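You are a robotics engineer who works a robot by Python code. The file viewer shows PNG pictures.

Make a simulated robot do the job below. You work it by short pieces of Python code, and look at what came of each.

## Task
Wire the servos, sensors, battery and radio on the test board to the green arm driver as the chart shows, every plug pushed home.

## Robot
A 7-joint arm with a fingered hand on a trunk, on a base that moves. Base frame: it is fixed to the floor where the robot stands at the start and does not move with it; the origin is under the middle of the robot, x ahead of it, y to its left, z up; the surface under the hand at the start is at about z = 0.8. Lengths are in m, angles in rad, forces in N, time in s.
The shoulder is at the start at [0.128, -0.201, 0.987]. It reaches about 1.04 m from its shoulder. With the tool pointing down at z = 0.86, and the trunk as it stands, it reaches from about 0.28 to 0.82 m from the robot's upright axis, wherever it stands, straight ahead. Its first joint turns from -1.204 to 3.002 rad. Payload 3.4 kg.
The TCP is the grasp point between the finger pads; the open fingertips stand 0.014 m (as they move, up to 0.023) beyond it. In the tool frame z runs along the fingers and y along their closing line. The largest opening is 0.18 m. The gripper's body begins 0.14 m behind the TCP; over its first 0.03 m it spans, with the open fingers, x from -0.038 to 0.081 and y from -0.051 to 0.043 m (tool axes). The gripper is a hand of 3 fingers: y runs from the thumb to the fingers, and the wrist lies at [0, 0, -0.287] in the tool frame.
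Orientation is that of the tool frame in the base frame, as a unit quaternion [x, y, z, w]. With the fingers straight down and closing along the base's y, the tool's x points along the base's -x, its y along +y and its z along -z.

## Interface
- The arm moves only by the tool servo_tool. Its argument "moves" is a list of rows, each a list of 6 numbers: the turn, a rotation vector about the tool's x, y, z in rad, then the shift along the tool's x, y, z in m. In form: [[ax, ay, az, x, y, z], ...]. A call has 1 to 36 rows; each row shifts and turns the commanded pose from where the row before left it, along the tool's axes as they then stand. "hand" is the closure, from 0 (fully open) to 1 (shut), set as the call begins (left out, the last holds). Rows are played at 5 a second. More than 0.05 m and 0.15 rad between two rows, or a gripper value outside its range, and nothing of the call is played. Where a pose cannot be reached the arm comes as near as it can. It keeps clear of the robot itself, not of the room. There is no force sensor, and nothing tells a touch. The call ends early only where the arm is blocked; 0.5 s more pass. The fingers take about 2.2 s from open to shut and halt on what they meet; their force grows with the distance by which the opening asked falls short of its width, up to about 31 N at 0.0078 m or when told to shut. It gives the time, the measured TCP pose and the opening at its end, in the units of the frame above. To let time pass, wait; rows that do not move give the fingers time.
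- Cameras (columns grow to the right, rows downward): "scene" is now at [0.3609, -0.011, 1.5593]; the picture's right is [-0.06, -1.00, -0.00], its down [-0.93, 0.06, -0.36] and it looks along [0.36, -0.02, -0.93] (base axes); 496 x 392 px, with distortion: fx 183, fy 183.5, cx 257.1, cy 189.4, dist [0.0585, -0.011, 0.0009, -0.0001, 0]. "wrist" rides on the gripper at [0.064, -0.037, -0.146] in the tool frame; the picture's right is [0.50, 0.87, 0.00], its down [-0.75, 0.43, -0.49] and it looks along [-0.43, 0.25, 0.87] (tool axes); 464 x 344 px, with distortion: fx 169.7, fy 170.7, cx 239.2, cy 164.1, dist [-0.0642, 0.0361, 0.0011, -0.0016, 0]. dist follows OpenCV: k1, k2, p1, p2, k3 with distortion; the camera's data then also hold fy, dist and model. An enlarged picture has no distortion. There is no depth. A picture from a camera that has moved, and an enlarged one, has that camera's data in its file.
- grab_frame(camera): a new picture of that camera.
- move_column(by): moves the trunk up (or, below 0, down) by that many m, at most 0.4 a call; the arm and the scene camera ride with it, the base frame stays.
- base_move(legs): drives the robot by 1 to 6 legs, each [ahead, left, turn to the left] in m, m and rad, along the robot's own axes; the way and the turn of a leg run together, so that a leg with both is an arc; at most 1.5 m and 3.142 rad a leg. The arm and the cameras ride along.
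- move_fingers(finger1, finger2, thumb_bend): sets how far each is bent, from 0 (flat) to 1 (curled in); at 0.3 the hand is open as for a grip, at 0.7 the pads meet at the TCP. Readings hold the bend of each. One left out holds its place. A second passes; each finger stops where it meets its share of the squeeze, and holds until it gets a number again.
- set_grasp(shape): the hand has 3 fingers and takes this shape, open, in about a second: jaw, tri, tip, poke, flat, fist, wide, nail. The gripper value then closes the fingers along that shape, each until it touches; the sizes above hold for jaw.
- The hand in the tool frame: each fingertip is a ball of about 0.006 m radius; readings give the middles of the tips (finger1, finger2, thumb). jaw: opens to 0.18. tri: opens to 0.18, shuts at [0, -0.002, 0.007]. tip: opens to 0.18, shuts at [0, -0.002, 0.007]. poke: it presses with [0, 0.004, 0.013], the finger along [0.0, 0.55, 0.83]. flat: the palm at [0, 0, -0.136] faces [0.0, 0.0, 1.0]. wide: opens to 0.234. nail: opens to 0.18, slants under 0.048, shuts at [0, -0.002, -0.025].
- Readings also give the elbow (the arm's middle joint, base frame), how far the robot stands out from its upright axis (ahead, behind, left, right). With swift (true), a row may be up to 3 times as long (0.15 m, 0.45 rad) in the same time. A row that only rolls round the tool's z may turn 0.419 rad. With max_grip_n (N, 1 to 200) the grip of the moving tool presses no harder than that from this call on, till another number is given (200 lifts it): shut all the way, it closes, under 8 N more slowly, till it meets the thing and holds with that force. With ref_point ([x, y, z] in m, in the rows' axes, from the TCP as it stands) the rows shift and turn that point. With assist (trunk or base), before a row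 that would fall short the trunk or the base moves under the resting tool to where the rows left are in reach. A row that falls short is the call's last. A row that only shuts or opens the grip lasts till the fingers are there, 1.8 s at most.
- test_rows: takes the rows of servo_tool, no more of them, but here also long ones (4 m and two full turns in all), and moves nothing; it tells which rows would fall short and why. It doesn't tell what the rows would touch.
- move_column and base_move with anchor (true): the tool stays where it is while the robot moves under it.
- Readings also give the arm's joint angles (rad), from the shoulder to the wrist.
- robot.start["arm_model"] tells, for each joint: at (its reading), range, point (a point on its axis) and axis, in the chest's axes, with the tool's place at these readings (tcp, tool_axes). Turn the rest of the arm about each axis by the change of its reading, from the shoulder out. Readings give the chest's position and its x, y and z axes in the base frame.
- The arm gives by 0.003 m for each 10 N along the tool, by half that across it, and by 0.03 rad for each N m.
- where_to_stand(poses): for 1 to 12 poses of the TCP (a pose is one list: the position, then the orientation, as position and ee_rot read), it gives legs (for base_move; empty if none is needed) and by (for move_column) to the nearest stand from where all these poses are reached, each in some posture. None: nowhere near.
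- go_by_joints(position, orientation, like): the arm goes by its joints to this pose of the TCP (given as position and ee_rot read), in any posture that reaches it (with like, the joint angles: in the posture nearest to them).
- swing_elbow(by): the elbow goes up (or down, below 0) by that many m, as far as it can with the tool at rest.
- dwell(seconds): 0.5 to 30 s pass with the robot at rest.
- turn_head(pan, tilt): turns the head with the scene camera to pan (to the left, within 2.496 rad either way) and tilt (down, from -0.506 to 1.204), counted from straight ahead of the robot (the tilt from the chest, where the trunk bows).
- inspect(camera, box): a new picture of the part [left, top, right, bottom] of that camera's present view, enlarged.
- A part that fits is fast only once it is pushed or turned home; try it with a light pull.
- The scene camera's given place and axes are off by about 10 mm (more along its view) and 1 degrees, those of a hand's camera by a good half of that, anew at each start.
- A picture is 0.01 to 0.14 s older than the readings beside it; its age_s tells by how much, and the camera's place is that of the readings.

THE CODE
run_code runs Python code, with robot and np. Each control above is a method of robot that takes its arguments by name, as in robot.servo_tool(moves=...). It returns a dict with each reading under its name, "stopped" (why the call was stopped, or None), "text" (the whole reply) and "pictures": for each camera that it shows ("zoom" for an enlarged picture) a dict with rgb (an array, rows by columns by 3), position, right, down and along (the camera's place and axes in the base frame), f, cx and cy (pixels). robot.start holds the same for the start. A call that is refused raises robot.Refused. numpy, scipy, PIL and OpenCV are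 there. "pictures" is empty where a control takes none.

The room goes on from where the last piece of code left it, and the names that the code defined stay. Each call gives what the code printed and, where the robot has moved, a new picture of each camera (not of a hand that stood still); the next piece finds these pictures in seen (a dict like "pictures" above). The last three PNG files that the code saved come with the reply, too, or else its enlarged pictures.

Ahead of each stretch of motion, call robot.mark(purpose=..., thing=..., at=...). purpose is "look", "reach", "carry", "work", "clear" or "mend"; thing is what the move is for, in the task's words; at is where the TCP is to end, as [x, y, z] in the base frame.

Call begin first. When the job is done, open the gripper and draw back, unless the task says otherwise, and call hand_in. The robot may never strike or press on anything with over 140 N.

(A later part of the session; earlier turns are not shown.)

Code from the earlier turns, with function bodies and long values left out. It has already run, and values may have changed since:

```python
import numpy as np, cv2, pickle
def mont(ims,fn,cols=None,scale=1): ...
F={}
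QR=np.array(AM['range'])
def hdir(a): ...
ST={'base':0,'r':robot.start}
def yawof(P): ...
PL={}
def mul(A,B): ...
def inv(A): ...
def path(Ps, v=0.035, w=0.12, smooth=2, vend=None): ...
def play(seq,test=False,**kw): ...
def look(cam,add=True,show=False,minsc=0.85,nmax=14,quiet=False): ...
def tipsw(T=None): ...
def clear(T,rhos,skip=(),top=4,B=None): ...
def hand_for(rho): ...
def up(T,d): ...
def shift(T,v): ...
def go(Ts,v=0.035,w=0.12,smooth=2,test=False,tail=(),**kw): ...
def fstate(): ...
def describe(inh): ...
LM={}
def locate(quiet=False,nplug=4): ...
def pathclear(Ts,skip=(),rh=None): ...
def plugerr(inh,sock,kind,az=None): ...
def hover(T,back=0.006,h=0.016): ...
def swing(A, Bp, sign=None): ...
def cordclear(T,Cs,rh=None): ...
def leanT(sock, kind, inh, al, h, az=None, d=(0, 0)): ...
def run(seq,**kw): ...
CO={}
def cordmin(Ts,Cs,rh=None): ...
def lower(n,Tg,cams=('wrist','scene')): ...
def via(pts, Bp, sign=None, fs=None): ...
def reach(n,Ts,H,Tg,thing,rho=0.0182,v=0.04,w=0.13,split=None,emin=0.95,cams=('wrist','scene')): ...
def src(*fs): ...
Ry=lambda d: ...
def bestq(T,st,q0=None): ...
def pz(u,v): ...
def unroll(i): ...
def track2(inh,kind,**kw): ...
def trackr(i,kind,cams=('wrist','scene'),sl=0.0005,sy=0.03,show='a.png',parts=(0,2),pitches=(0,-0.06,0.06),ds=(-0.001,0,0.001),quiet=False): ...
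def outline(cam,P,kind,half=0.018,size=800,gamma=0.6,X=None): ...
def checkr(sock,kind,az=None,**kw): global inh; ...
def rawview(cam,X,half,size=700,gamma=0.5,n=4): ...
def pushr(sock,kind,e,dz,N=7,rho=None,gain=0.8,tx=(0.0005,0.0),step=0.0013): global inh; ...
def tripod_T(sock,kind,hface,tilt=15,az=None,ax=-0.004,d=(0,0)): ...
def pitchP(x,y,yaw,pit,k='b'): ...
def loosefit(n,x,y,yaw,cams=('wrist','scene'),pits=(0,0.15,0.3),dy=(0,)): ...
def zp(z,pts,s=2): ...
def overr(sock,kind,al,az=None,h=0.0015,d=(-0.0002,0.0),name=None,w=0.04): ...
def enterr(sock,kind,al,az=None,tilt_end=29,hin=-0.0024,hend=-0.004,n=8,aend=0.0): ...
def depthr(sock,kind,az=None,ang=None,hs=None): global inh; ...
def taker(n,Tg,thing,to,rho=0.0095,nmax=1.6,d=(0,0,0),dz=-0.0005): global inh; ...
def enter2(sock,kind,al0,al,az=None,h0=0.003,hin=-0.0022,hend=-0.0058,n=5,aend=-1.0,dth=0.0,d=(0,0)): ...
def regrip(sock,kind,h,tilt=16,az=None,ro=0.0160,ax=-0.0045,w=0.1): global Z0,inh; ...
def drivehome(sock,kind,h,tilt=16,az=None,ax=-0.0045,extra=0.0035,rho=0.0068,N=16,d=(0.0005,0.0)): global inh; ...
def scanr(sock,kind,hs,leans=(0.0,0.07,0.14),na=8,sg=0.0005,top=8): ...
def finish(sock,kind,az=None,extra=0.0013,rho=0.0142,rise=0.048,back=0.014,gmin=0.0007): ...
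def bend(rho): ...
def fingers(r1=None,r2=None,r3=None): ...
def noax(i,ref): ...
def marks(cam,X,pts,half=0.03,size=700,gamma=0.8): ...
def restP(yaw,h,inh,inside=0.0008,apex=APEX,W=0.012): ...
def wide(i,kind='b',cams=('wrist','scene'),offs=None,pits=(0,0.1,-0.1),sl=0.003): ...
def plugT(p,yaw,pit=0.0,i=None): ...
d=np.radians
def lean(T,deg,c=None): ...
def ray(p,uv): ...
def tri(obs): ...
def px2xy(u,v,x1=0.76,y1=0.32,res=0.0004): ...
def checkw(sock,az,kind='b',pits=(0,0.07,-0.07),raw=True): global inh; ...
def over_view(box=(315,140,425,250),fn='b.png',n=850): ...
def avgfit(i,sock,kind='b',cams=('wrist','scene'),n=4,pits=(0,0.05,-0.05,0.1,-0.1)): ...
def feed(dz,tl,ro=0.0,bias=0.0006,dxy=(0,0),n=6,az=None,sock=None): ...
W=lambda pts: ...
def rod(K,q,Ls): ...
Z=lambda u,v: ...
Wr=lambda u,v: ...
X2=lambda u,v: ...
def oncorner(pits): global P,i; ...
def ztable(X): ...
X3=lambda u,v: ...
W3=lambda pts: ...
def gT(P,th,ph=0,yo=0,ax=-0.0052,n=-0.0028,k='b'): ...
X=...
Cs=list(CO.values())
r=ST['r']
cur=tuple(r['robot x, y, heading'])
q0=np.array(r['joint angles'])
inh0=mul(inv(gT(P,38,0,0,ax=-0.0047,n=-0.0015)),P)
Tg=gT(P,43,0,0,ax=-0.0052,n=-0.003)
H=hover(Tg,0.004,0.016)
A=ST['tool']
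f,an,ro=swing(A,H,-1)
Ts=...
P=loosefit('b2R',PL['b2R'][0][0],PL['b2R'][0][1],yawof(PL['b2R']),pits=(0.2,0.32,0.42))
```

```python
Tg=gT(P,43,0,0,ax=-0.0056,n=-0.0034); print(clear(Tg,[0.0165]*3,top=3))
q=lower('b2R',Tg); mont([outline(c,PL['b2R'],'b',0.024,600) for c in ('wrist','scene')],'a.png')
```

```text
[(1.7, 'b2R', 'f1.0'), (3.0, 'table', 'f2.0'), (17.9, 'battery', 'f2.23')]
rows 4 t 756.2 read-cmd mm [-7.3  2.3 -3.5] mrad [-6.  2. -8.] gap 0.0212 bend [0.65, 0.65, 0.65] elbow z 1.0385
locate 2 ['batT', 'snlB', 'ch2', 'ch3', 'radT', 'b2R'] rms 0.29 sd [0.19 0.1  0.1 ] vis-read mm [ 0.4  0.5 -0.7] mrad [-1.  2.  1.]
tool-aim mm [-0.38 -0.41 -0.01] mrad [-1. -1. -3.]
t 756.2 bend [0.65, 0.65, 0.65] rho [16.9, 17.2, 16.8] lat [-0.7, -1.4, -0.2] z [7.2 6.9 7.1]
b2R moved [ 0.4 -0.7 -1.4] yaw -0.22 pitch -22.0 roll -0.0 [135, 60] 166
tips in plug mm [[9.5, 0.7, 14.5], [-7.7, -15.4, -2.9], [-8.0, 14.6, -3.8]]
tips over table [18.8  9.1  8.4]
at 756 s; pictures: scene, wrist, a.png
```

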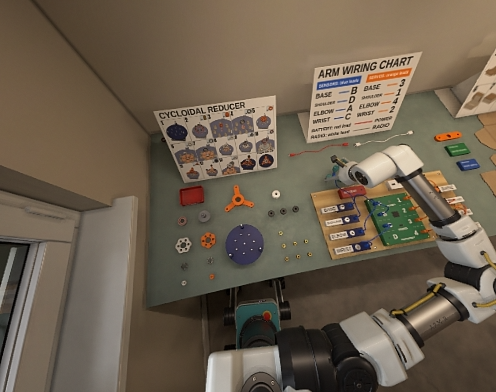

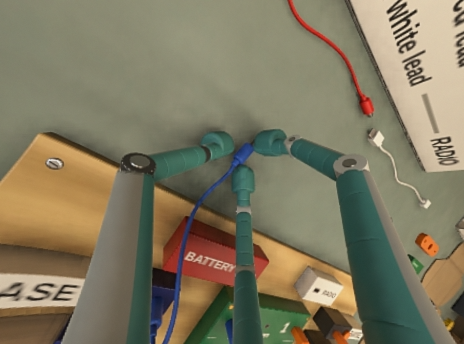

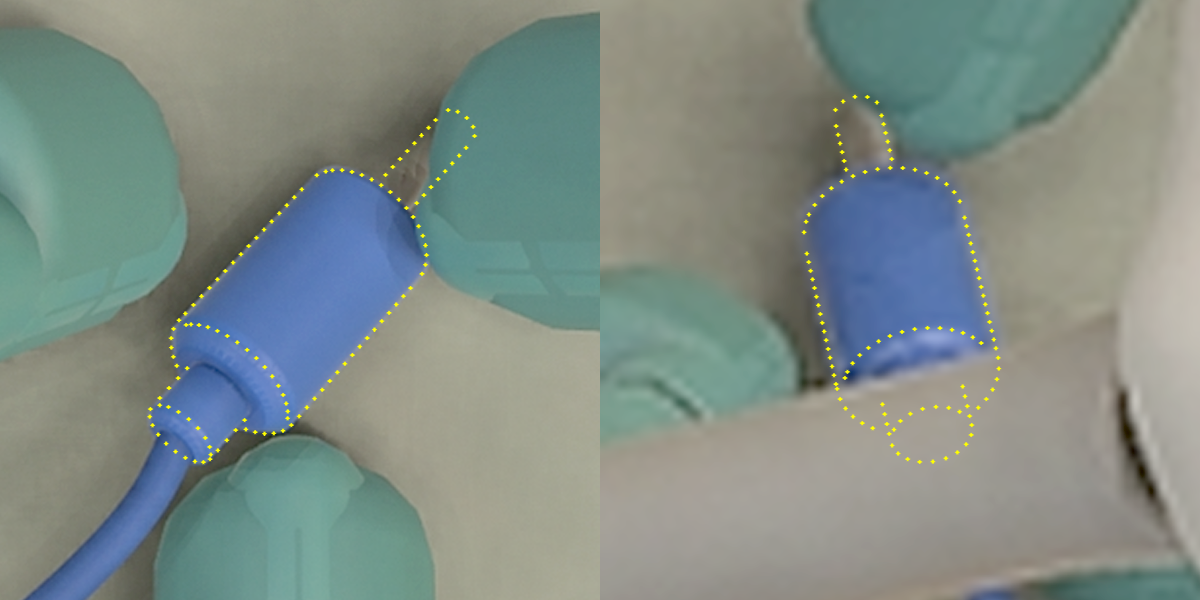

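```python
P=PL['b2R']; Tg=shift(ST['tool'],P[1]@np.array([0.0015,0.0004,-0.0007])); print(clear(Tg,[0.0165]*3,top=3))
run([Tg]); print(((tipsw()-P[0])@P[1]*1e3).round(1))
play([ST['cmd']],hand=hand_for(0.0095),max_grip_n=7); fstate(); locate(); look('scene',add=False,quiet=True)
inh=wide(mul(inv(ST['tool']),P),offs=[(0,0,0),(0,0,-0.001),(0,0,0.001),(0,0.001,0),(0,-0.001,0),(0,0,-0.002)]); describe(inh)
```

```text
[(1.8, 'table', 'th.0'), (1.9, 'b2R', 'f1.0'), (17.5, 'battery', 'f2.23')]
rows 1 t 757.4 read-cmd mm [-7.3  2.9 -3.9] mrad [-5.  4. -6.] gap 0.0219 bend [0.65, 0.65, 0.65] elbow z 1.04
[[ 11.    1.1  13.8]
 [ -6.2 -15.   -3.6]
 [ -6.5  15.   -4.5]]
rows 1 t 758.3 read-cmd mm [-8.2  1.6 -4.9] mrad [-5.  4. -6.] gap 0.0148 bend [0.68, 0.68, 0.67] elbow z 1.04
t 758.3 bend [0.68, 0.68, 0.67] rho [11.7, 11.8, 12.4] lat [0.3, -0.5, -0.5] z [6.9 7.8 6.7]
locate 2 ['batT', 'snlB', 'ch2', 'ch3', 'radT'] rms 0.4 sd [0.23 0.1  0.11] vis-read mm [ 2.   0.7 -0.8] mrad [ 0. -1. -0.]
[(72, [-0.3, 0.3, -0.3], [70, 26]), (71, [-0.3, 0.3, -0.3], [70, 26]), (71, [-0.5, 0.6, 0.2], [69, 27]), (71, [-0.3, 0.3, -0.2], [69, 25]), (71, [-0.1, 0.2, -0.5], [68, 26])]
theta 45.3 z in plug [ 0.7  -0.01 -0.71] tips in plug mm [[9.0, -0.5, 9.2], [-2.7, -10.5, -3.6], [-4.1, 10.4, -3.6]]
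at 758 s; pictures: scene, wrist, a.png
```

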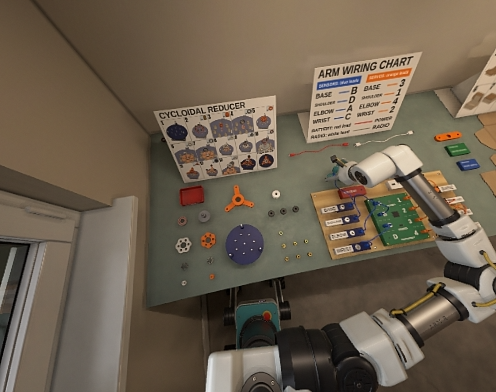

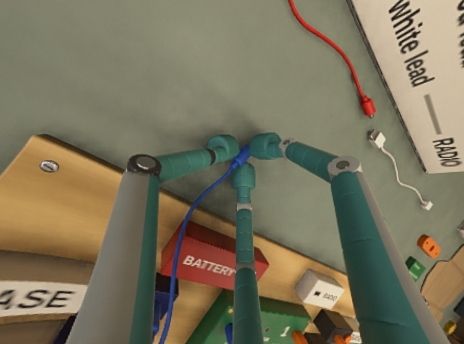

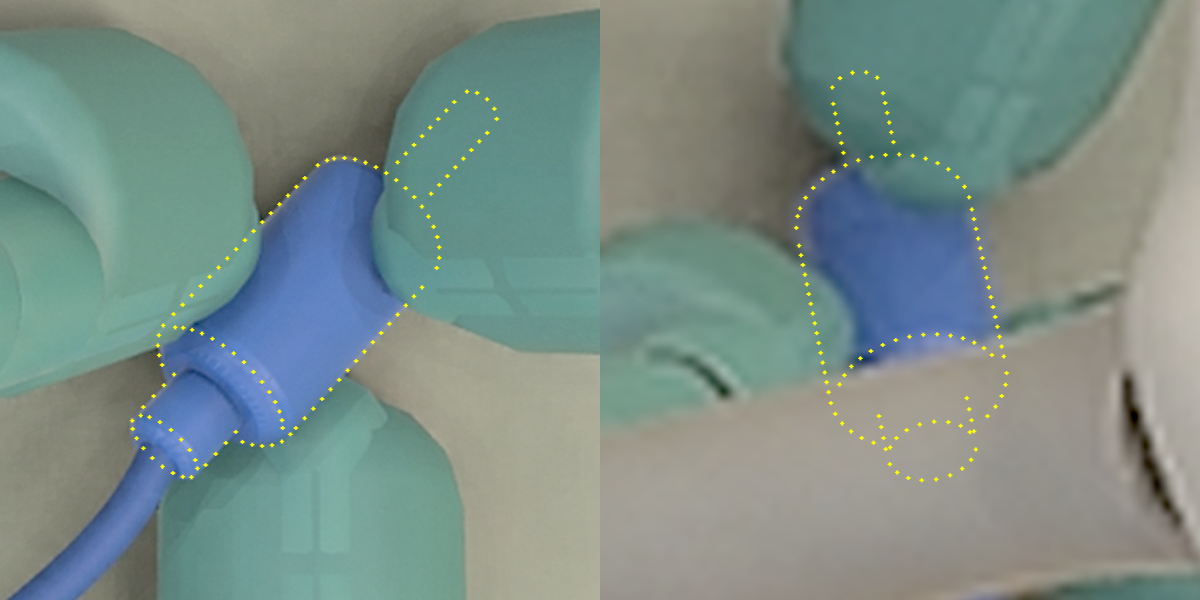

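```python
AZ=d(8)
robot.mark(purpose='carry',thing='free plug of the SHOULDER sensor lead to jack D',at=[float(x) for x in leanT('dD','b',inh,d(4),0.006,AZ)[0]])
go([up(ST['tool'],0.008),shift(ST['tool'],[-0.008,-0.001,0.032])],v=0.009,w=0.06); fstate(); locate(); look('scene',add=False,quiet=True)
inh=wide(inh,offs=[(0,0,0),(0,0,-0.001),(0,0,0.001),(0,0.001,0),(0,-0.001,0),(0,0,-0.002),(0.001,0,-0.001)],pits=(0,0.1,-0.1,0.2)); describe(inh); print(ST['r']['finger_gap'])
```

```text
rows 6 t 760.1 read-cmd mm [-8.3  1.7 -4.4] mrad [-5.  4. -6.] gap 0.0133 bend [0.69, 0.68, 0.67] elbow z 1.0469
t 760.1 bend [0.69, 0.68, 0.67] rho [9.9, 11.8, 11.7] lat [0.3, -0.5, 0.1] z [6.2 7.8 6.3]
locate 1 ['batT', 'snlB', 'snlS', 'ch2', 'ch3', 'radT'] rms 0.41 sd [0.2  0.12 0.1 ] vis-read mm [ 2.4 -0.2 -0.2] mrad [ 1. -0. -0.]
[(62, [0.6, -0.2, -1.2], [61, 17]), (61, [0.7, -0.3, -1.4], [63, 17]), (60, [0.6, -0.2, -1.1], [64, 17]), (60, [1.0, -0.3, -1.4], [56, 18]), (60, [0.6, -0.2, -1.2], [63, 17])]
theta 41.3 z in plug [ 0.75  0.   -0.66] tips in plug mm [[5.9, -0.2, 10.0], [-3.0, -10.4, -2.6], [-4.4, 10.3, -1.8]]
0.0133
at 760 s; pictures: scene, wrist, a.png
```

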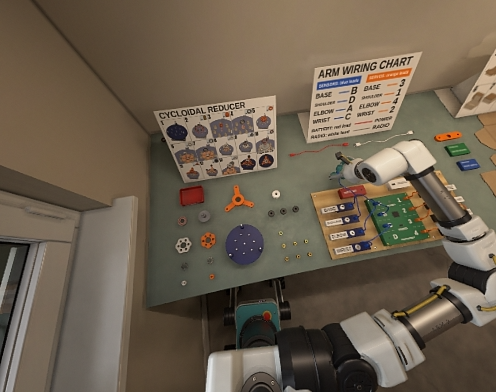

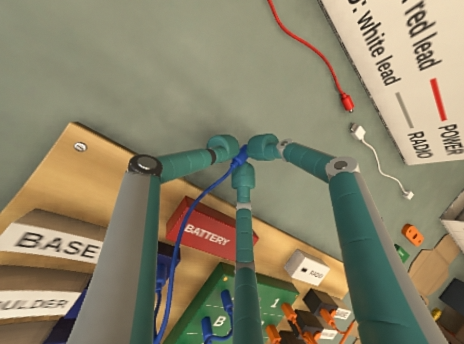

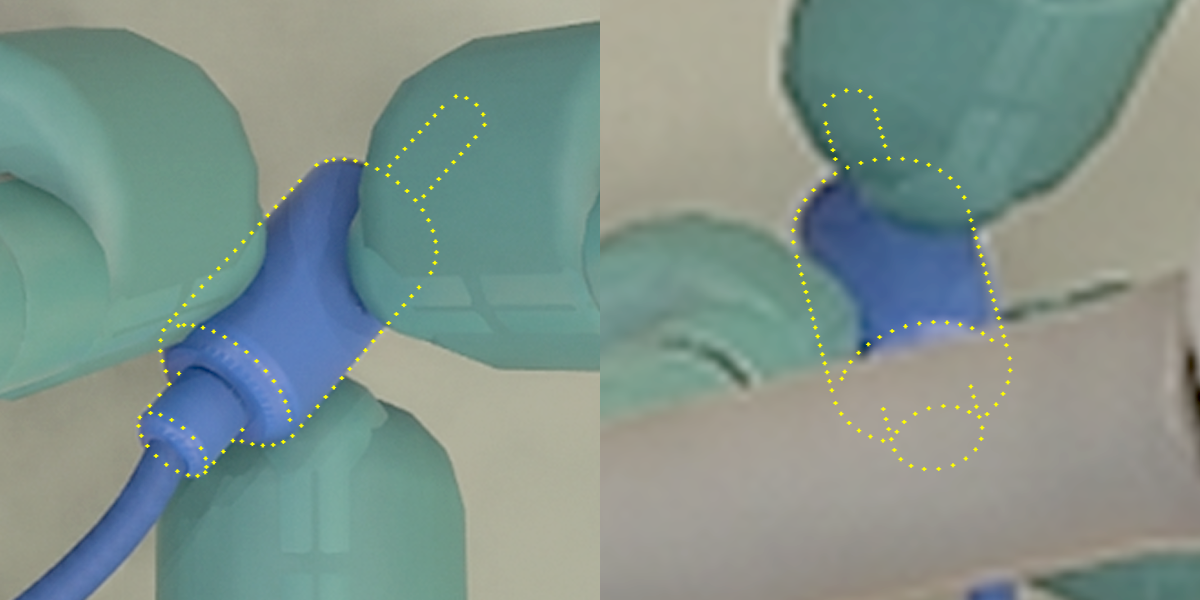

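```python
Cs=[v for k,v in CO.items() if k!='b2']
Bp=leanT('dD','b',inh,d(5),0.008,AZ); P1=mul(Bp,inh)[0]
pts=[(0.565,0.18,0.90),(0.505,0.135,0.975),(0.425,0.075,0.995),(0.345,0.045,0.965),(P1[0]-0.002,P1[1]-0.003,0.905)]
Ts=via(pts,Bp,sign=1,fs=[0.02,0.2,0.5,0.8,0.98])
S0=F['snS']+[0,0,0.026]
print([round(float(np.linalg.norm(mul(T,inh)[0]-mul(T,inh)[1][:,0]*0.016-S0)),3) for T in Ts])
print(cordmin(Ts,Cs), pathclear(Ts,skip=('b2R',))); print(go(Ts,v=0.03,w=0.11,test=True)); print(len(path([ST['tool']]+Ts,0.03,0.11)))
```

```text
swing, roll [ 16. 161.]
[0.165, 0.16, 0.168, 0.172, 0.148, 0.133]
(13.6, 'f2.47', 41) (((17.3, 'driver', 'f1.47'), 50), 51)
every row is in reach
30
at 760 s; pictures: scene, wrist
```

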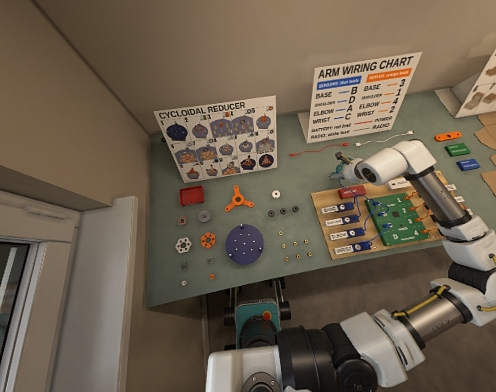

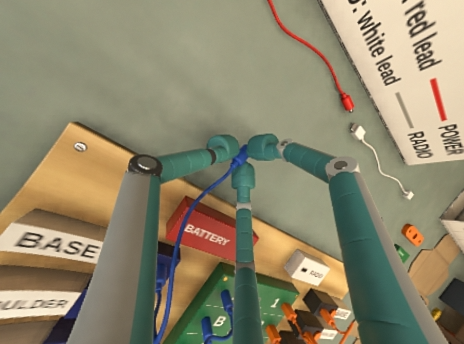

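```python
pts=[(0.56,0.186,0.91),(0.495,0.165,0.995),(0.42,0.095,1.012),(0.345,0.048,0.972),(P1[0]-0.002,P1[1]-0.003,0.905)]
Ts=via(pts,Bp,sign=1,fs=[0.02,0.2,0.5,0.8,0.98])
print([round(float(np.linalg.norm(mul(T,inh)[0]-mul(T,inh)[1][:,0]*0.016-S0)),3) for T in Ts]); t_=go(Ts,v=0.03,w=0.11,test=True); print(t_)
seq=path([ST['tool']]+Ts,0.03,0.11); k=int(np.argmin([np.linalg.norm(mul(T,inh)[0]-[0.36,0.055,0.985]) for T in seq])); print(k,len(seq))
if t_.startswith('every'):
    run(seq[:k+1]); fstate(); print(ST['r']['joint angles'],ST['r']['elbow']); over_view((305,160,405,260),'b.png',900)
```

```text
swing, roll [ 16. 161.]
[0.165, 0.169, 0.175, 0.176, 0.148, 0.133]
every row is in reach
21 31
rows 22 t 765.1 read-cmd mm [-7.6  2.1 -3.6] mrad [ 2.  4. -6.] gap 0.0122 bend [0.68, 0.68, 0.67] elbow z 0.947
t 765.1 bend [0.68, 0.68, 0.67] rho [10.2, 11.8, 10.5] lat [0.1, -0.5, -0.2] z [7.3 7.8 6.6]
[-0.353, 1.337, 1.658, 1.888, -1.496, 1.939, 0.26] [-0.0036, -0.0048, 0.947]
at 765 s; pictures: scene, wrist, b.png
```

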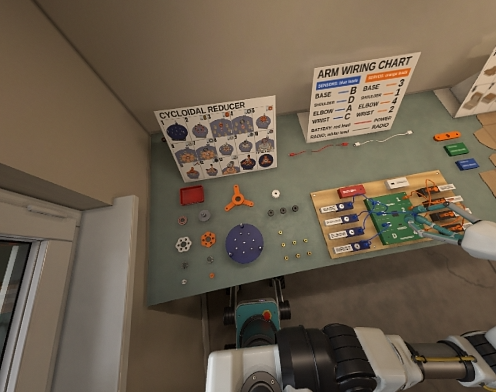

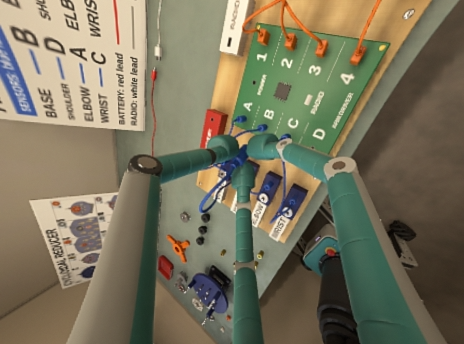

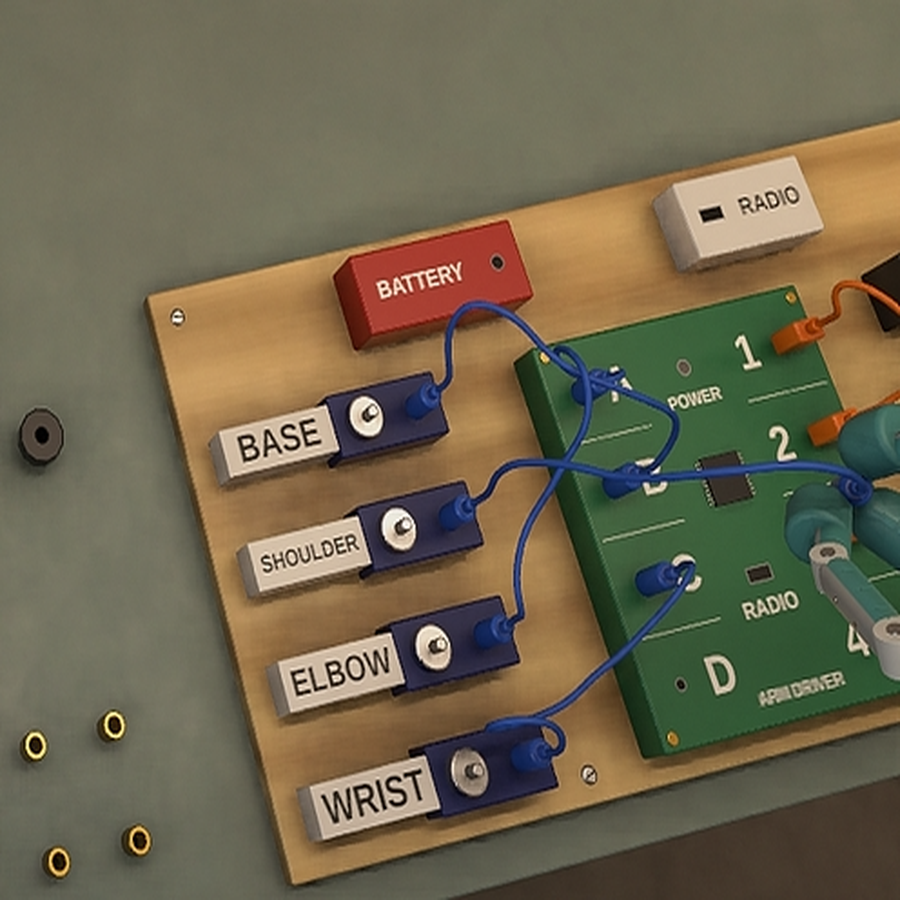

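```python
locate(); look('scene',add=False,quiet=True)
inh=wide(inh,offs=[(0,0,0),(0,0,-0.001),(0,0,0.001),(0,0.001,0),(0,-0.001,0),(0,0,-0.002),(0.001,0,-0.001)],pits=(0,0.1,-0.1)); describe(inh)
```

```text
locate 5 ['radT', 'snlE'] rms 0.37 sd [0.4  0.35 0.33] vis-read mm [ 0.6  0.9 -0.6] mrad [-1.  0. -0.]
[(56, [0.4, 0.0, -0.3], [64, 26]), (55, [0.6, -0.2, -0.5], [66, 14]), (55, [0.6, -0.2, -0.6], [64, 17]), (52, [0.6, -0.2, -0.6], [63, 14]), (52, [0.6, -0.1, -0.5], [63, 19])]
theta 38.0 z in plug [ 0.79 -0.   -0.62] tips in plug mm [[6.0, -0.0, 10.2], [-3.3, -10.3, -2.5], [-4.1, 9.1, -1.7]]
at 765 s; pictures: a.png
```

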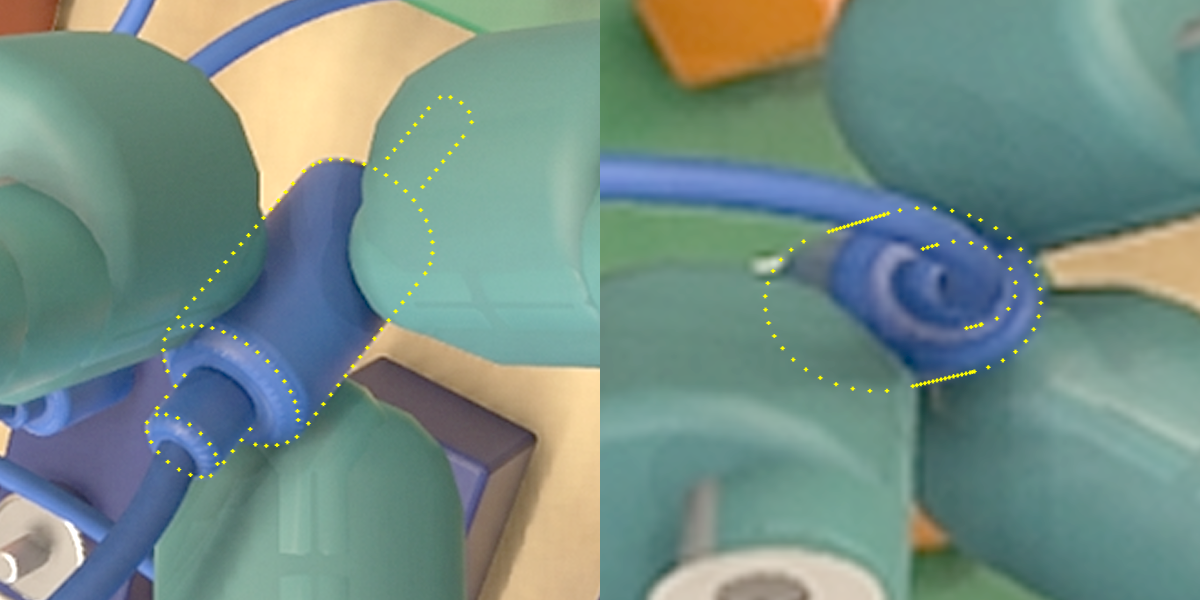

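```python
Bp=leanT('dD','b',inh,d(4),0.006,AZ); P1=mul(Bp,inh)[0]
Ts=via([(0.325,0.048,0.945),(P1[0]-0.001,P1[1]-0.001,0.895)],Bp,sign=1,fs=[0.6,0.98])
print(cordmin(Ts,Cs), pathclear(Ts,skip=('b2R',))); t_=go(Ts,v=0.025,w=0.1,test=True); print(t_)
if t_.startswith('every'):
    go(Ts,v=0.025,w=0.1); fstate(); e=checkw('dD',AZ); print(ST['r']['joint angles'],ST['r']['elbow'])
```

```text
swing, roll [ 3. 44.]
(13.5, 'f2.47', 13) (((16.5, 'driver', 'f1.47'), 15), 16)
every row is in reach
rows 11 t 767.7 read-cmd mm [-9.8  2.7 -2.9] mrad [-6.  2. -8.] gap 0.0122 bend [0.68, 0.68, 0.67] elbow z 0.8771
t 767.7 bend [0.68, 0.68, 0.67] rho [10.2, 11.8, 10.5] lat [0.1, -0.5, -0.2] z [7.3 7.8 6.6]
locate 3 ['snlS', 'batT'] rms 0.16 sd [0.14 0.16 0.31] vis-read mm [ 0.9  0.6 -0.2] mrad [0. 0. 2.]
[(57, [0.2, -0.2, -0.2], [64, 26]), (57, [0.1, -0.1, -0.1], [62, 24]), (56, [0.0, -0.1, -0.1], [60, 20]), (56, [0.1, -0.1, -0.1], [61, 24]), (56, [0.1, -0.1, -0.1], [62, 21])]
theta 38.2 z in plug [ 0.79 -0.01 -0.62] tips in plug mm [[5.9, 0.2, 10.4], [-3.5, -10.1, -2.3], [-4.3, 9.3, -1.5]]
dD tip off mm [-1.66  0.26] tip h 6.97 face h 20.13 tilt/yaw deg [-0.8  4.1 -0.1]
[(17.4, 'driver', 'f1.47'), (27.7, 'driver', 'f2.0'), (28.5, 'driver', 'th.0')]
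[-0.564, 0.958, 1.642, 2.084, -1.477, 1.696, 0.838] [-0.1226, 0.0394, 0.8771]
at 768 s; pictures: scene, wrist, a.png
```

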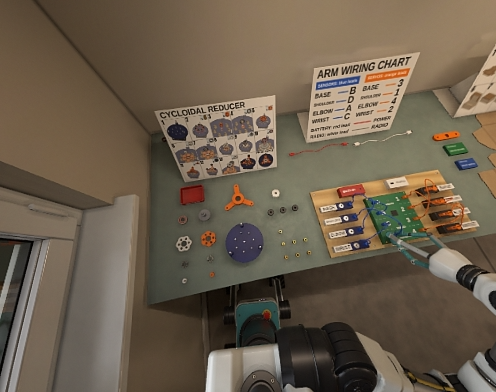

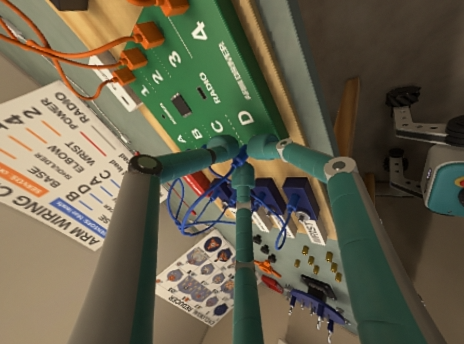

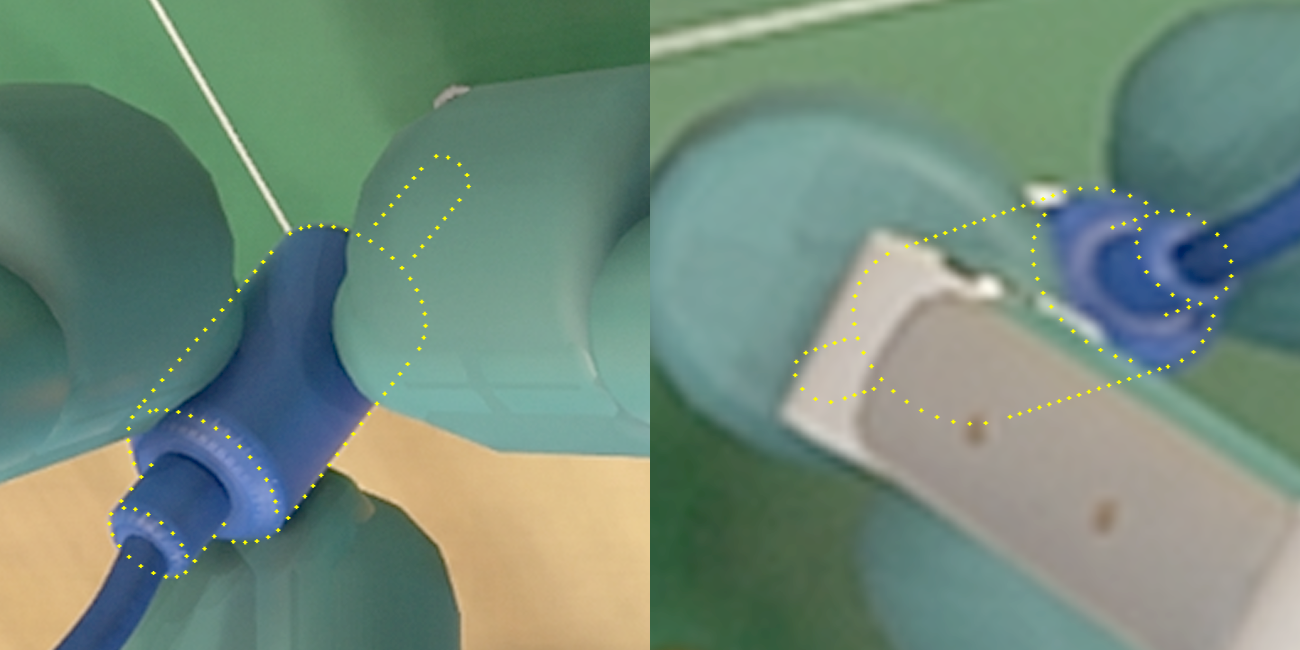

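```python
T1=leanT('dD','b',inh,d(4),0.0016,AZ); robot.mark(purpose='work',thing='push the blue plug into jack D',at=[float(x) for x in leanT('dD','b',inh,0,-0.0132,AZ)[0]])
go([up(T1,0.002),T1],v=0.004,w=0.04,smooth=1); locate(); look('scene',add=False,quiet=True); i2=avgfit(inh,'dD'); describe(i2); plugerr(i2,'dD','b',AZ)
P=mul(ST['tool'],i2); X=P[0]+P[1][:,0]*0.006
ring=[F['dD']+hdir(a)*0.0032 for a in np.arange(0,6.28,0.3)]
mont([outline('wrist',P,'b',0.022,650,X=X),marks('wrist',F['dD'],ring,0.012,650)],'a.png')
print(list(LM.keys()) if 'LM' in globals() else None); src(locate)
```

```text
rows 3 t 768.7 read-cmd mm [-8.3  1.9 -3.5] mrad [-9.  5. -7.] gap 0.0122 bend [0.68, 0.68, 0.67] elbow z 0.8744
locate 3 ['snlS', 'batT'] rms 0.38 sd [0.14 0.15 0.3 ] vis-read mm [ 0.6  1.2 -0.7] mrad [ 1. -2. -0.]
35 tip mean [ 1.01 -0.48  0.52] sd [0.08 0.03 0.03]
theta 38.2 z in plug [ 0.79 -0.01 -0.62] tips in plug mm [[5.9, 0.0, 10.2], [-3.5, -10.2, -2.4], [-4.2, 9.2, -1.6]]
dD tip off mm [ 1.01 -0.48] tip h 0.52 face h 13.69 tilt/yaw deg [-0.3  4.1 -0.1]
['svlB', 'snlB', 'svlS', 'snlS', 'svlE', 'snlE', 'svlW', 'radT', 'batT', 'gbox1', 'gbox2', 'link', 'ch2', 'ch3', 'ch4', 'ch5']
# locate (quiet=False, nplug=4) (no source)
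at 769 s; pictures: scene, wrist, a.png
```

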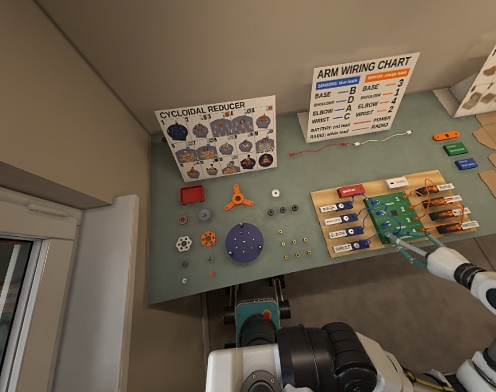

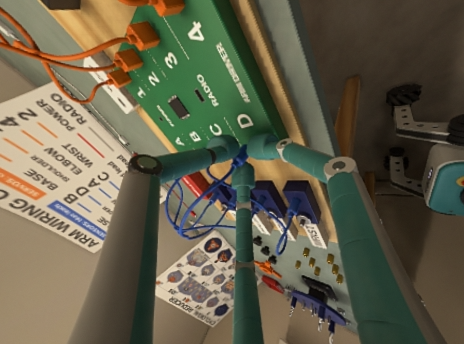

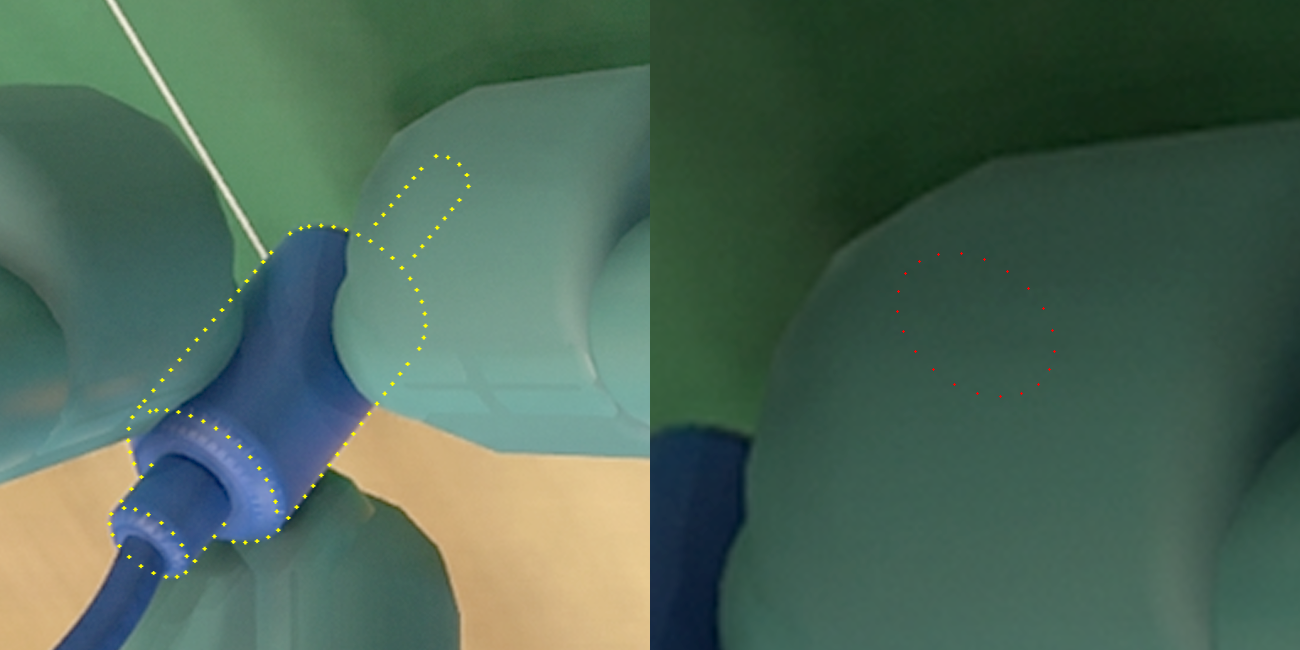

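```python
inh=i2; Z0=ST['err'][0][2]
seq=[leanT('dD','b',inh,d(a),h,AZ,d=(x,0.0001)) for a,h,x in ((4,0.0009,0.0),(4,0.0006,0.0),(4,-0.0005,0.0001),(3.5,-0.0017,0.0003),(3,-0.003,0.0003))]
run(seq); fstate(); print('arm gives',round((ST['err'][0][2]-Z0)*1e3,1)); Ps,h,e=depthr('dD','b',hs=(0.0098,0.011,0.0122,0.0132))
```

```text
rows 5 t 770.1 read-cmd mm [-9.1  1.8 -2.1] mrad [-6.  7. -3.] gap 0.0126 bend [0.69, 0.68, 0.67] elbow z 0.8695
t 770.1 bend [0.69, 0.68, 0.67] rho [10.1, 11.8, 10.5] lat [-0.7, -0.5, -0.2] z [6.6 7.8 6.6]
arm gives 1.4
locate 3 ['snlS', 'batT'] rms 0.37 sd [0.15 0.15 0.3 ] vis-read mm [ 1.2  1.4 -1.2] mrad [ 3. -2.  3.]
dD face h 11.23 expected 11.1 tilt [3.7 0.2] [61, 22] [(57, np.float64(11.2)), (56, np.float64(11.2)), (54, np.float64(11.1)), (50, np.float64(11.6)), (50, np.float64(11.5)), (49, np.float64(11.9))]
rear off mm [1.83 0.15] gap if upright 11.24
theta 38.8 z in plug [ 0.78 -0.01 -0.63] tips in plug mm [[5.6, 0.5, 10.4], [-3.4, -10.4, -2.6], [-4.0, 9.0, -1.8]]
[(8.4, 'driver', 'f1.47'), (18.9, 'driver', 'f2.0'), (19.2, 'driver', 'th.0')]
at 770 s; pictures: scene, wrist, a.png
```

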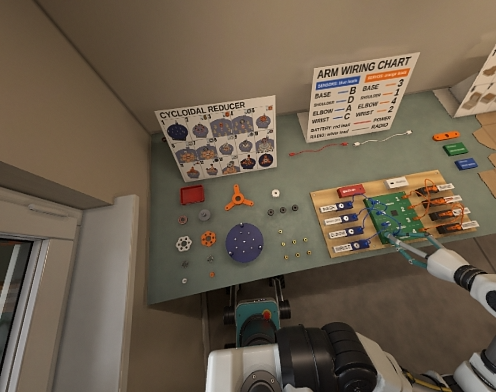

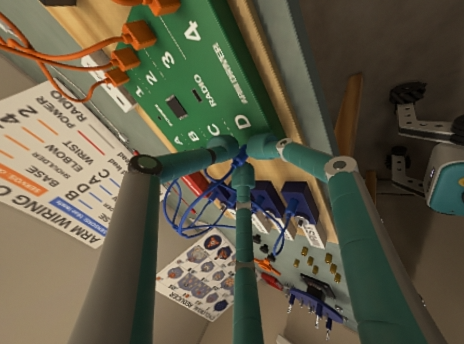

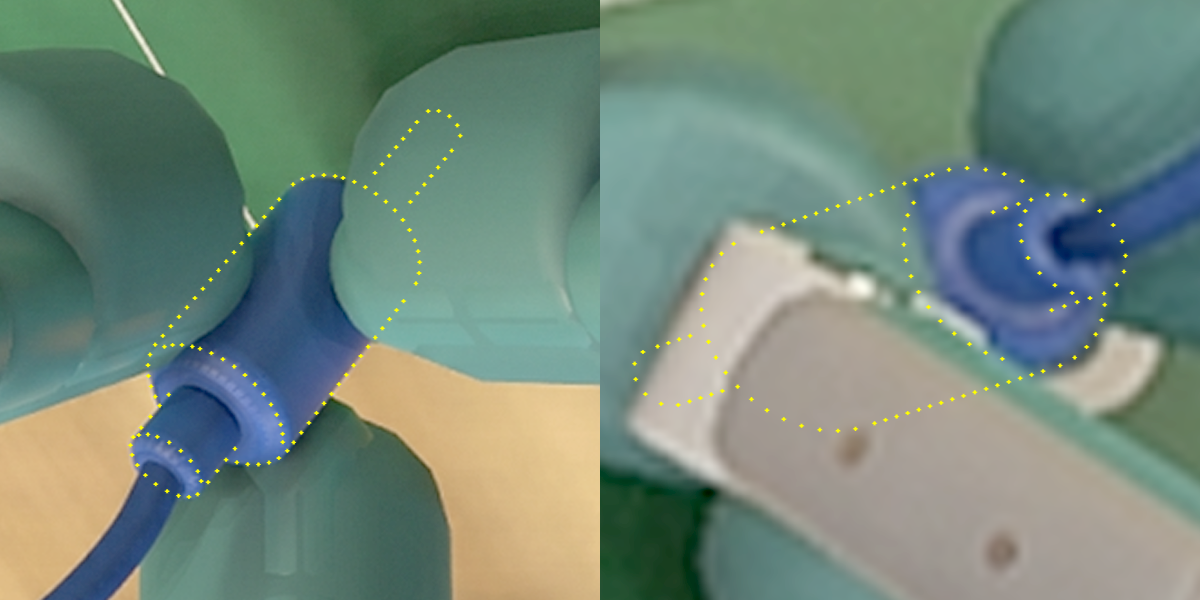

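```python
run(feed(0.0032,d(3),bias=0.0,dxy=(-0.0007,0),n=4)); fstate(); print('arm gives',round((ST['err'][0][2]-Z0)*1e3,1)); Ps,h,e=depthr('dD','b',hs=(0.007,0.0085,0.010,0.0115))
```

```text
rows 4 t 771.5 read-cmd mm [-9.2  3.5 -1.9] mrad [ 1.  5. -1.] gap 0.0138 bend [0.7, 0.68, 0.67] elbow z 0.8821
t 771.5 bend [0.7, 0.68, 0.67] rho [8.0, 11.5, 11.4] lat [-0.8, 0.3, -0.6] z [6.6 5.3 6.7]
arm gives 1.7
locate 3 ['batT', 'snlB'] rms 0.2 sd [0.15 0.14 0.32] vis-read mm [ 0.7  0.4 -1.7] mrad [-2. -2.  1.]
dD face h 8.53 expected 8.0 tilt [1.5 1.6] [54, 24] [(46, np.float64(8.5)), (45, np.float64(8.6)), (45, np.float64(8.6)), (43, np.float64(9.8)), (42, np.float64(9.9)), (42, np.float64(9.1))]
rear off mm [0.83 1.02] gap if upright 8.55
theta 33.9 z in plug [ 0.83 -0.03 -0.56] tips in plug mm [[4.1, 0.4, 9.8], [-5.2, -9.8, -1.1], [-3.3, 9.5, -2.1]]
[(7.4, 'driver', 'f1.47'), (16.0, 'driver', 'th.0'), (17.5, 'driver', 'f2.0')]
at 772 s; pictures: scene, wrist, a.png
```

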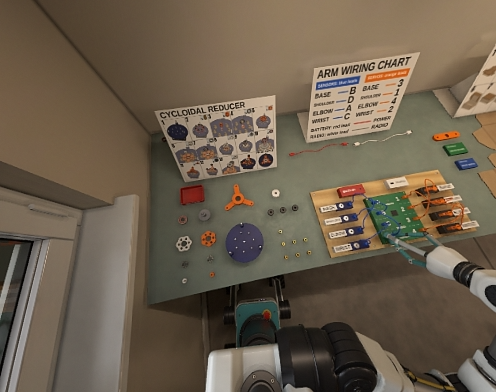

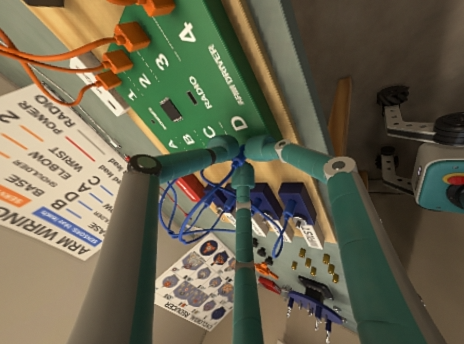

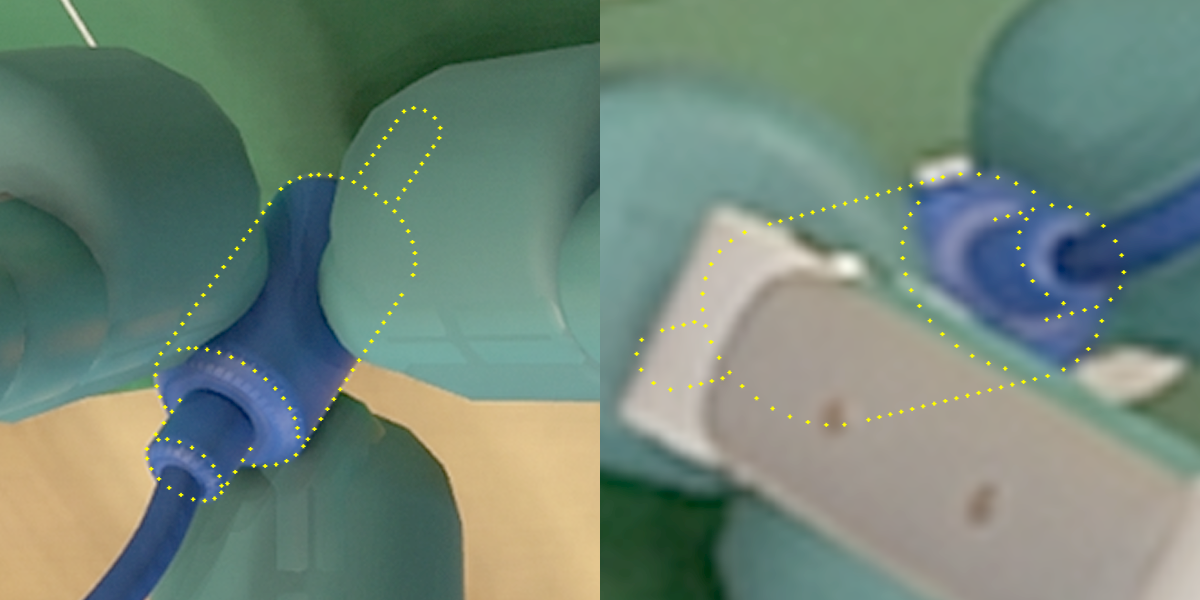

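```python
run(feed(0.004,d(14),bias=0.0004,dxy=(0,-0.0007),n=6),max_grip_n=9); fstate(); print('arm gives',round((ST['err'][0][2]-Z0)*1e3,1)); Ps,h,e=depthr('dD','b',hs=(0.003,0.005,0.007,0.0085))
```

```text
rows 6 t 773.4 read-cmd mm [-7.4  4.1 -1. ] mrad [-4. -5. -4.] gap 0.0132 bend [0.7, 0.68, 0.67] elbow z 0.928
t 773.4 bend [0.7, 0.68, 0.67] rho [6.7, 11.5, 11.4] lat [-1.3, 0.3, -0.6] z [4.3 5.3 6.7]
arm gives 2.5
locate 3 ['snlE', 'radT', 'batT', 'snlB'] rms 0.27 sd [0.1  0.13 0.25] vis-read mm [-0.5 -0.1 -1.4] mrad [ 1. -1.  0.]
dD face h 7.69 expected 6.5 tilt [ 3.6 -0.1] [48, 0] [(29, np.float64(7.7)), (22, np.float64(8.5)), (19, np.float64(7.6)), (15, np.float64(6.2)), (11, np.float64(7.4)), (11, np.float64(18.9))]
rear off mm [ 1.72 -0.72] gap if upright 7.72
theta 22.2 z in plug [ 0.93 -0.01 -0.38] tips in plug mm [[1.0, 0.5, 10.4], [-3.0, -10.6, -1.7], [-1.6, 8.7, -2.5]]
[(11.5, 'driver', 'f1.0'), (13.1, 'driver', 'th.0'), (14.7, 'driver', 'f2.0')]
at 773 s; pictures: scene, wrist, a.png
```

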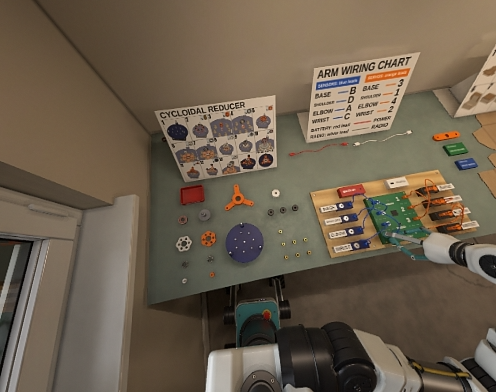

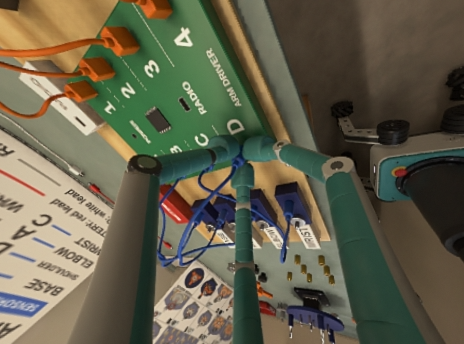

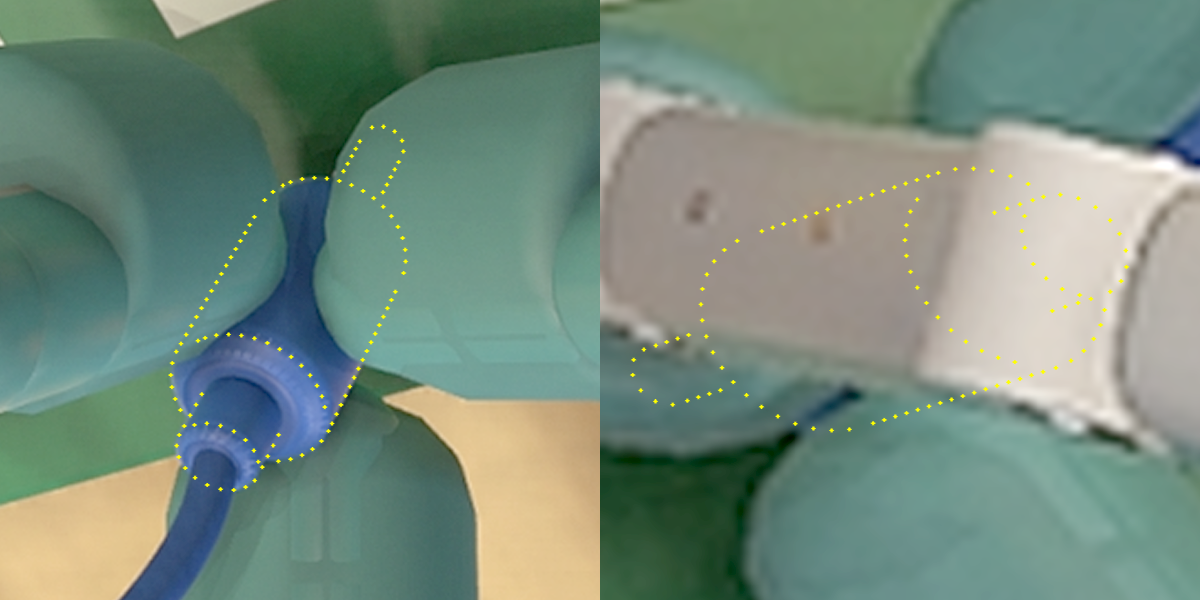

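```python
Ps,h,e=pushr('dD','b',e,h+0.003,N=16,rho=0.0068,gain=0.6)
```

```text
rows 10 t 776.0 read-cmd mm [-8.2  3.5  0.6] mrad [-4. -7. -6.] gap 0.0145 bend [0.71, 0.68, 0.67] elbow z 0.9256
t 776.0 bend [0.71, 0.68, 0.67] rho [5.3, 11.5, 11.4] lat [-1.7, 0.3, -0.6] z [3.9 5.3 6.7]
arm gives 4.1
locate 3 ['snlE', 'batT', 'snlB'] rms 0.28 sd [0.1  0.13 0.25] vis-read mm [-0.1  0.3 -0.4] mrad [1. 1. 2.]
dD face h 0.74 expected -0.3 tilt [1.  0.6] [43, 0] [(24, np.float64(0.7)), (23, np.float64(0.7)), (23, np.float64(1.0)), (13, np.float64(2.6))]
rear off mm [ 0.53 -0.11] gap if upright 0.74
theta 19.8 z in plug [ 0.94 -0.02 -0.34] tips in plug mm [[0.8, 0.9, 9.6], [-2.0, -10.5, -1.4], [-0.3, 8.9, -2.1]]
[(4.4, 'driver', 'f1.0'), (5.1, 'driver', 'th.0'), (6.7, 'driver', 'f2.0')]
at 776 s; pictures: scene, wrist, a.png
```

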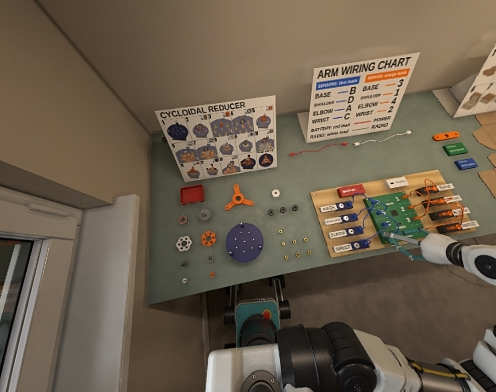

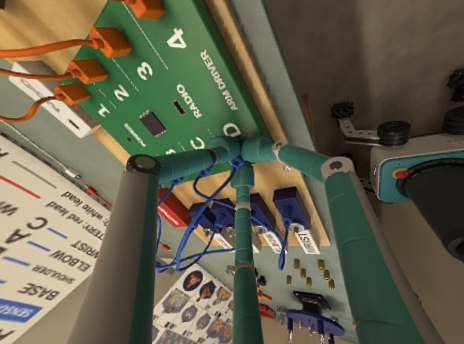

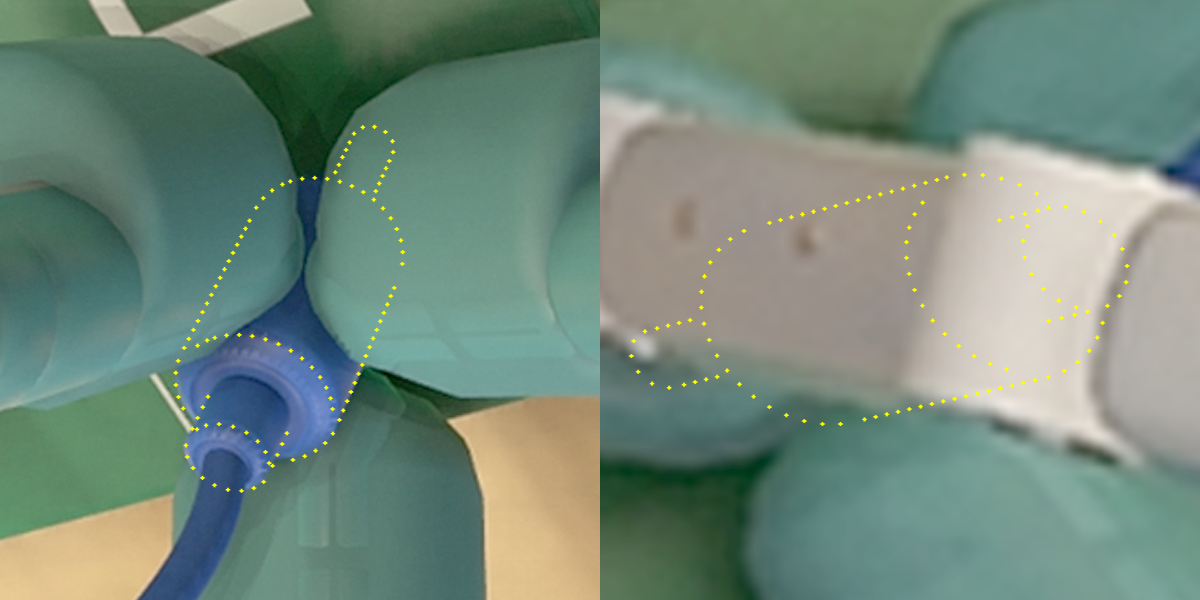

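```python
Ps,h,e=pushr('dD','b',e,0.0026,N=18,gain=0.0)
```

```text
rows 3 t 777.3 read-cmd mm [-8.8  2.2  2.5] mrad [-4. -9. -3.] gap 0.0146 bend [0.71, 0.69, 0.67] elbow z 0.9245
t 777.3 bend [0.71, 0.69, 0.67] rho [3.8, 10.3, 11.4] lat [-1.8, 2.1, -0.6] z [3.6 5.3 6.7]
arm gives 6.0
locate 3 ['snlE', 'radT', 'batT', 'snlB'] rms 0.19 sd [0.1  0.13 0.24] vis-read mm [ 0.1  1.6 -0.7] mrad [-1.  0. -0.]
dD face h -0.18 expected -0.3 tilt [1.  0.5] [37, 0] [(20, np.float64(-0.2)), (19, np.float64(-0.2)), (18, np.float64(-0.1)), (7, np.float64(2.4))]
rear off mm [0.4  0.01] gap if upright -0.18
theta 19.9 z in plug [ 0.94 -0.02 -0.34] tips in plug mm [[0.1, 1.2, 8.6], [-2.1, -8.4, -2.1], [-0.2, 9.0, -1.8]]
[(4.1, 'driver', 'f1.0'), (4.1, 'driver', 'th.0'), (5.5, 'driver', 'f2.0')]
at 777 s; pictures: scene, wrist, a.png
```

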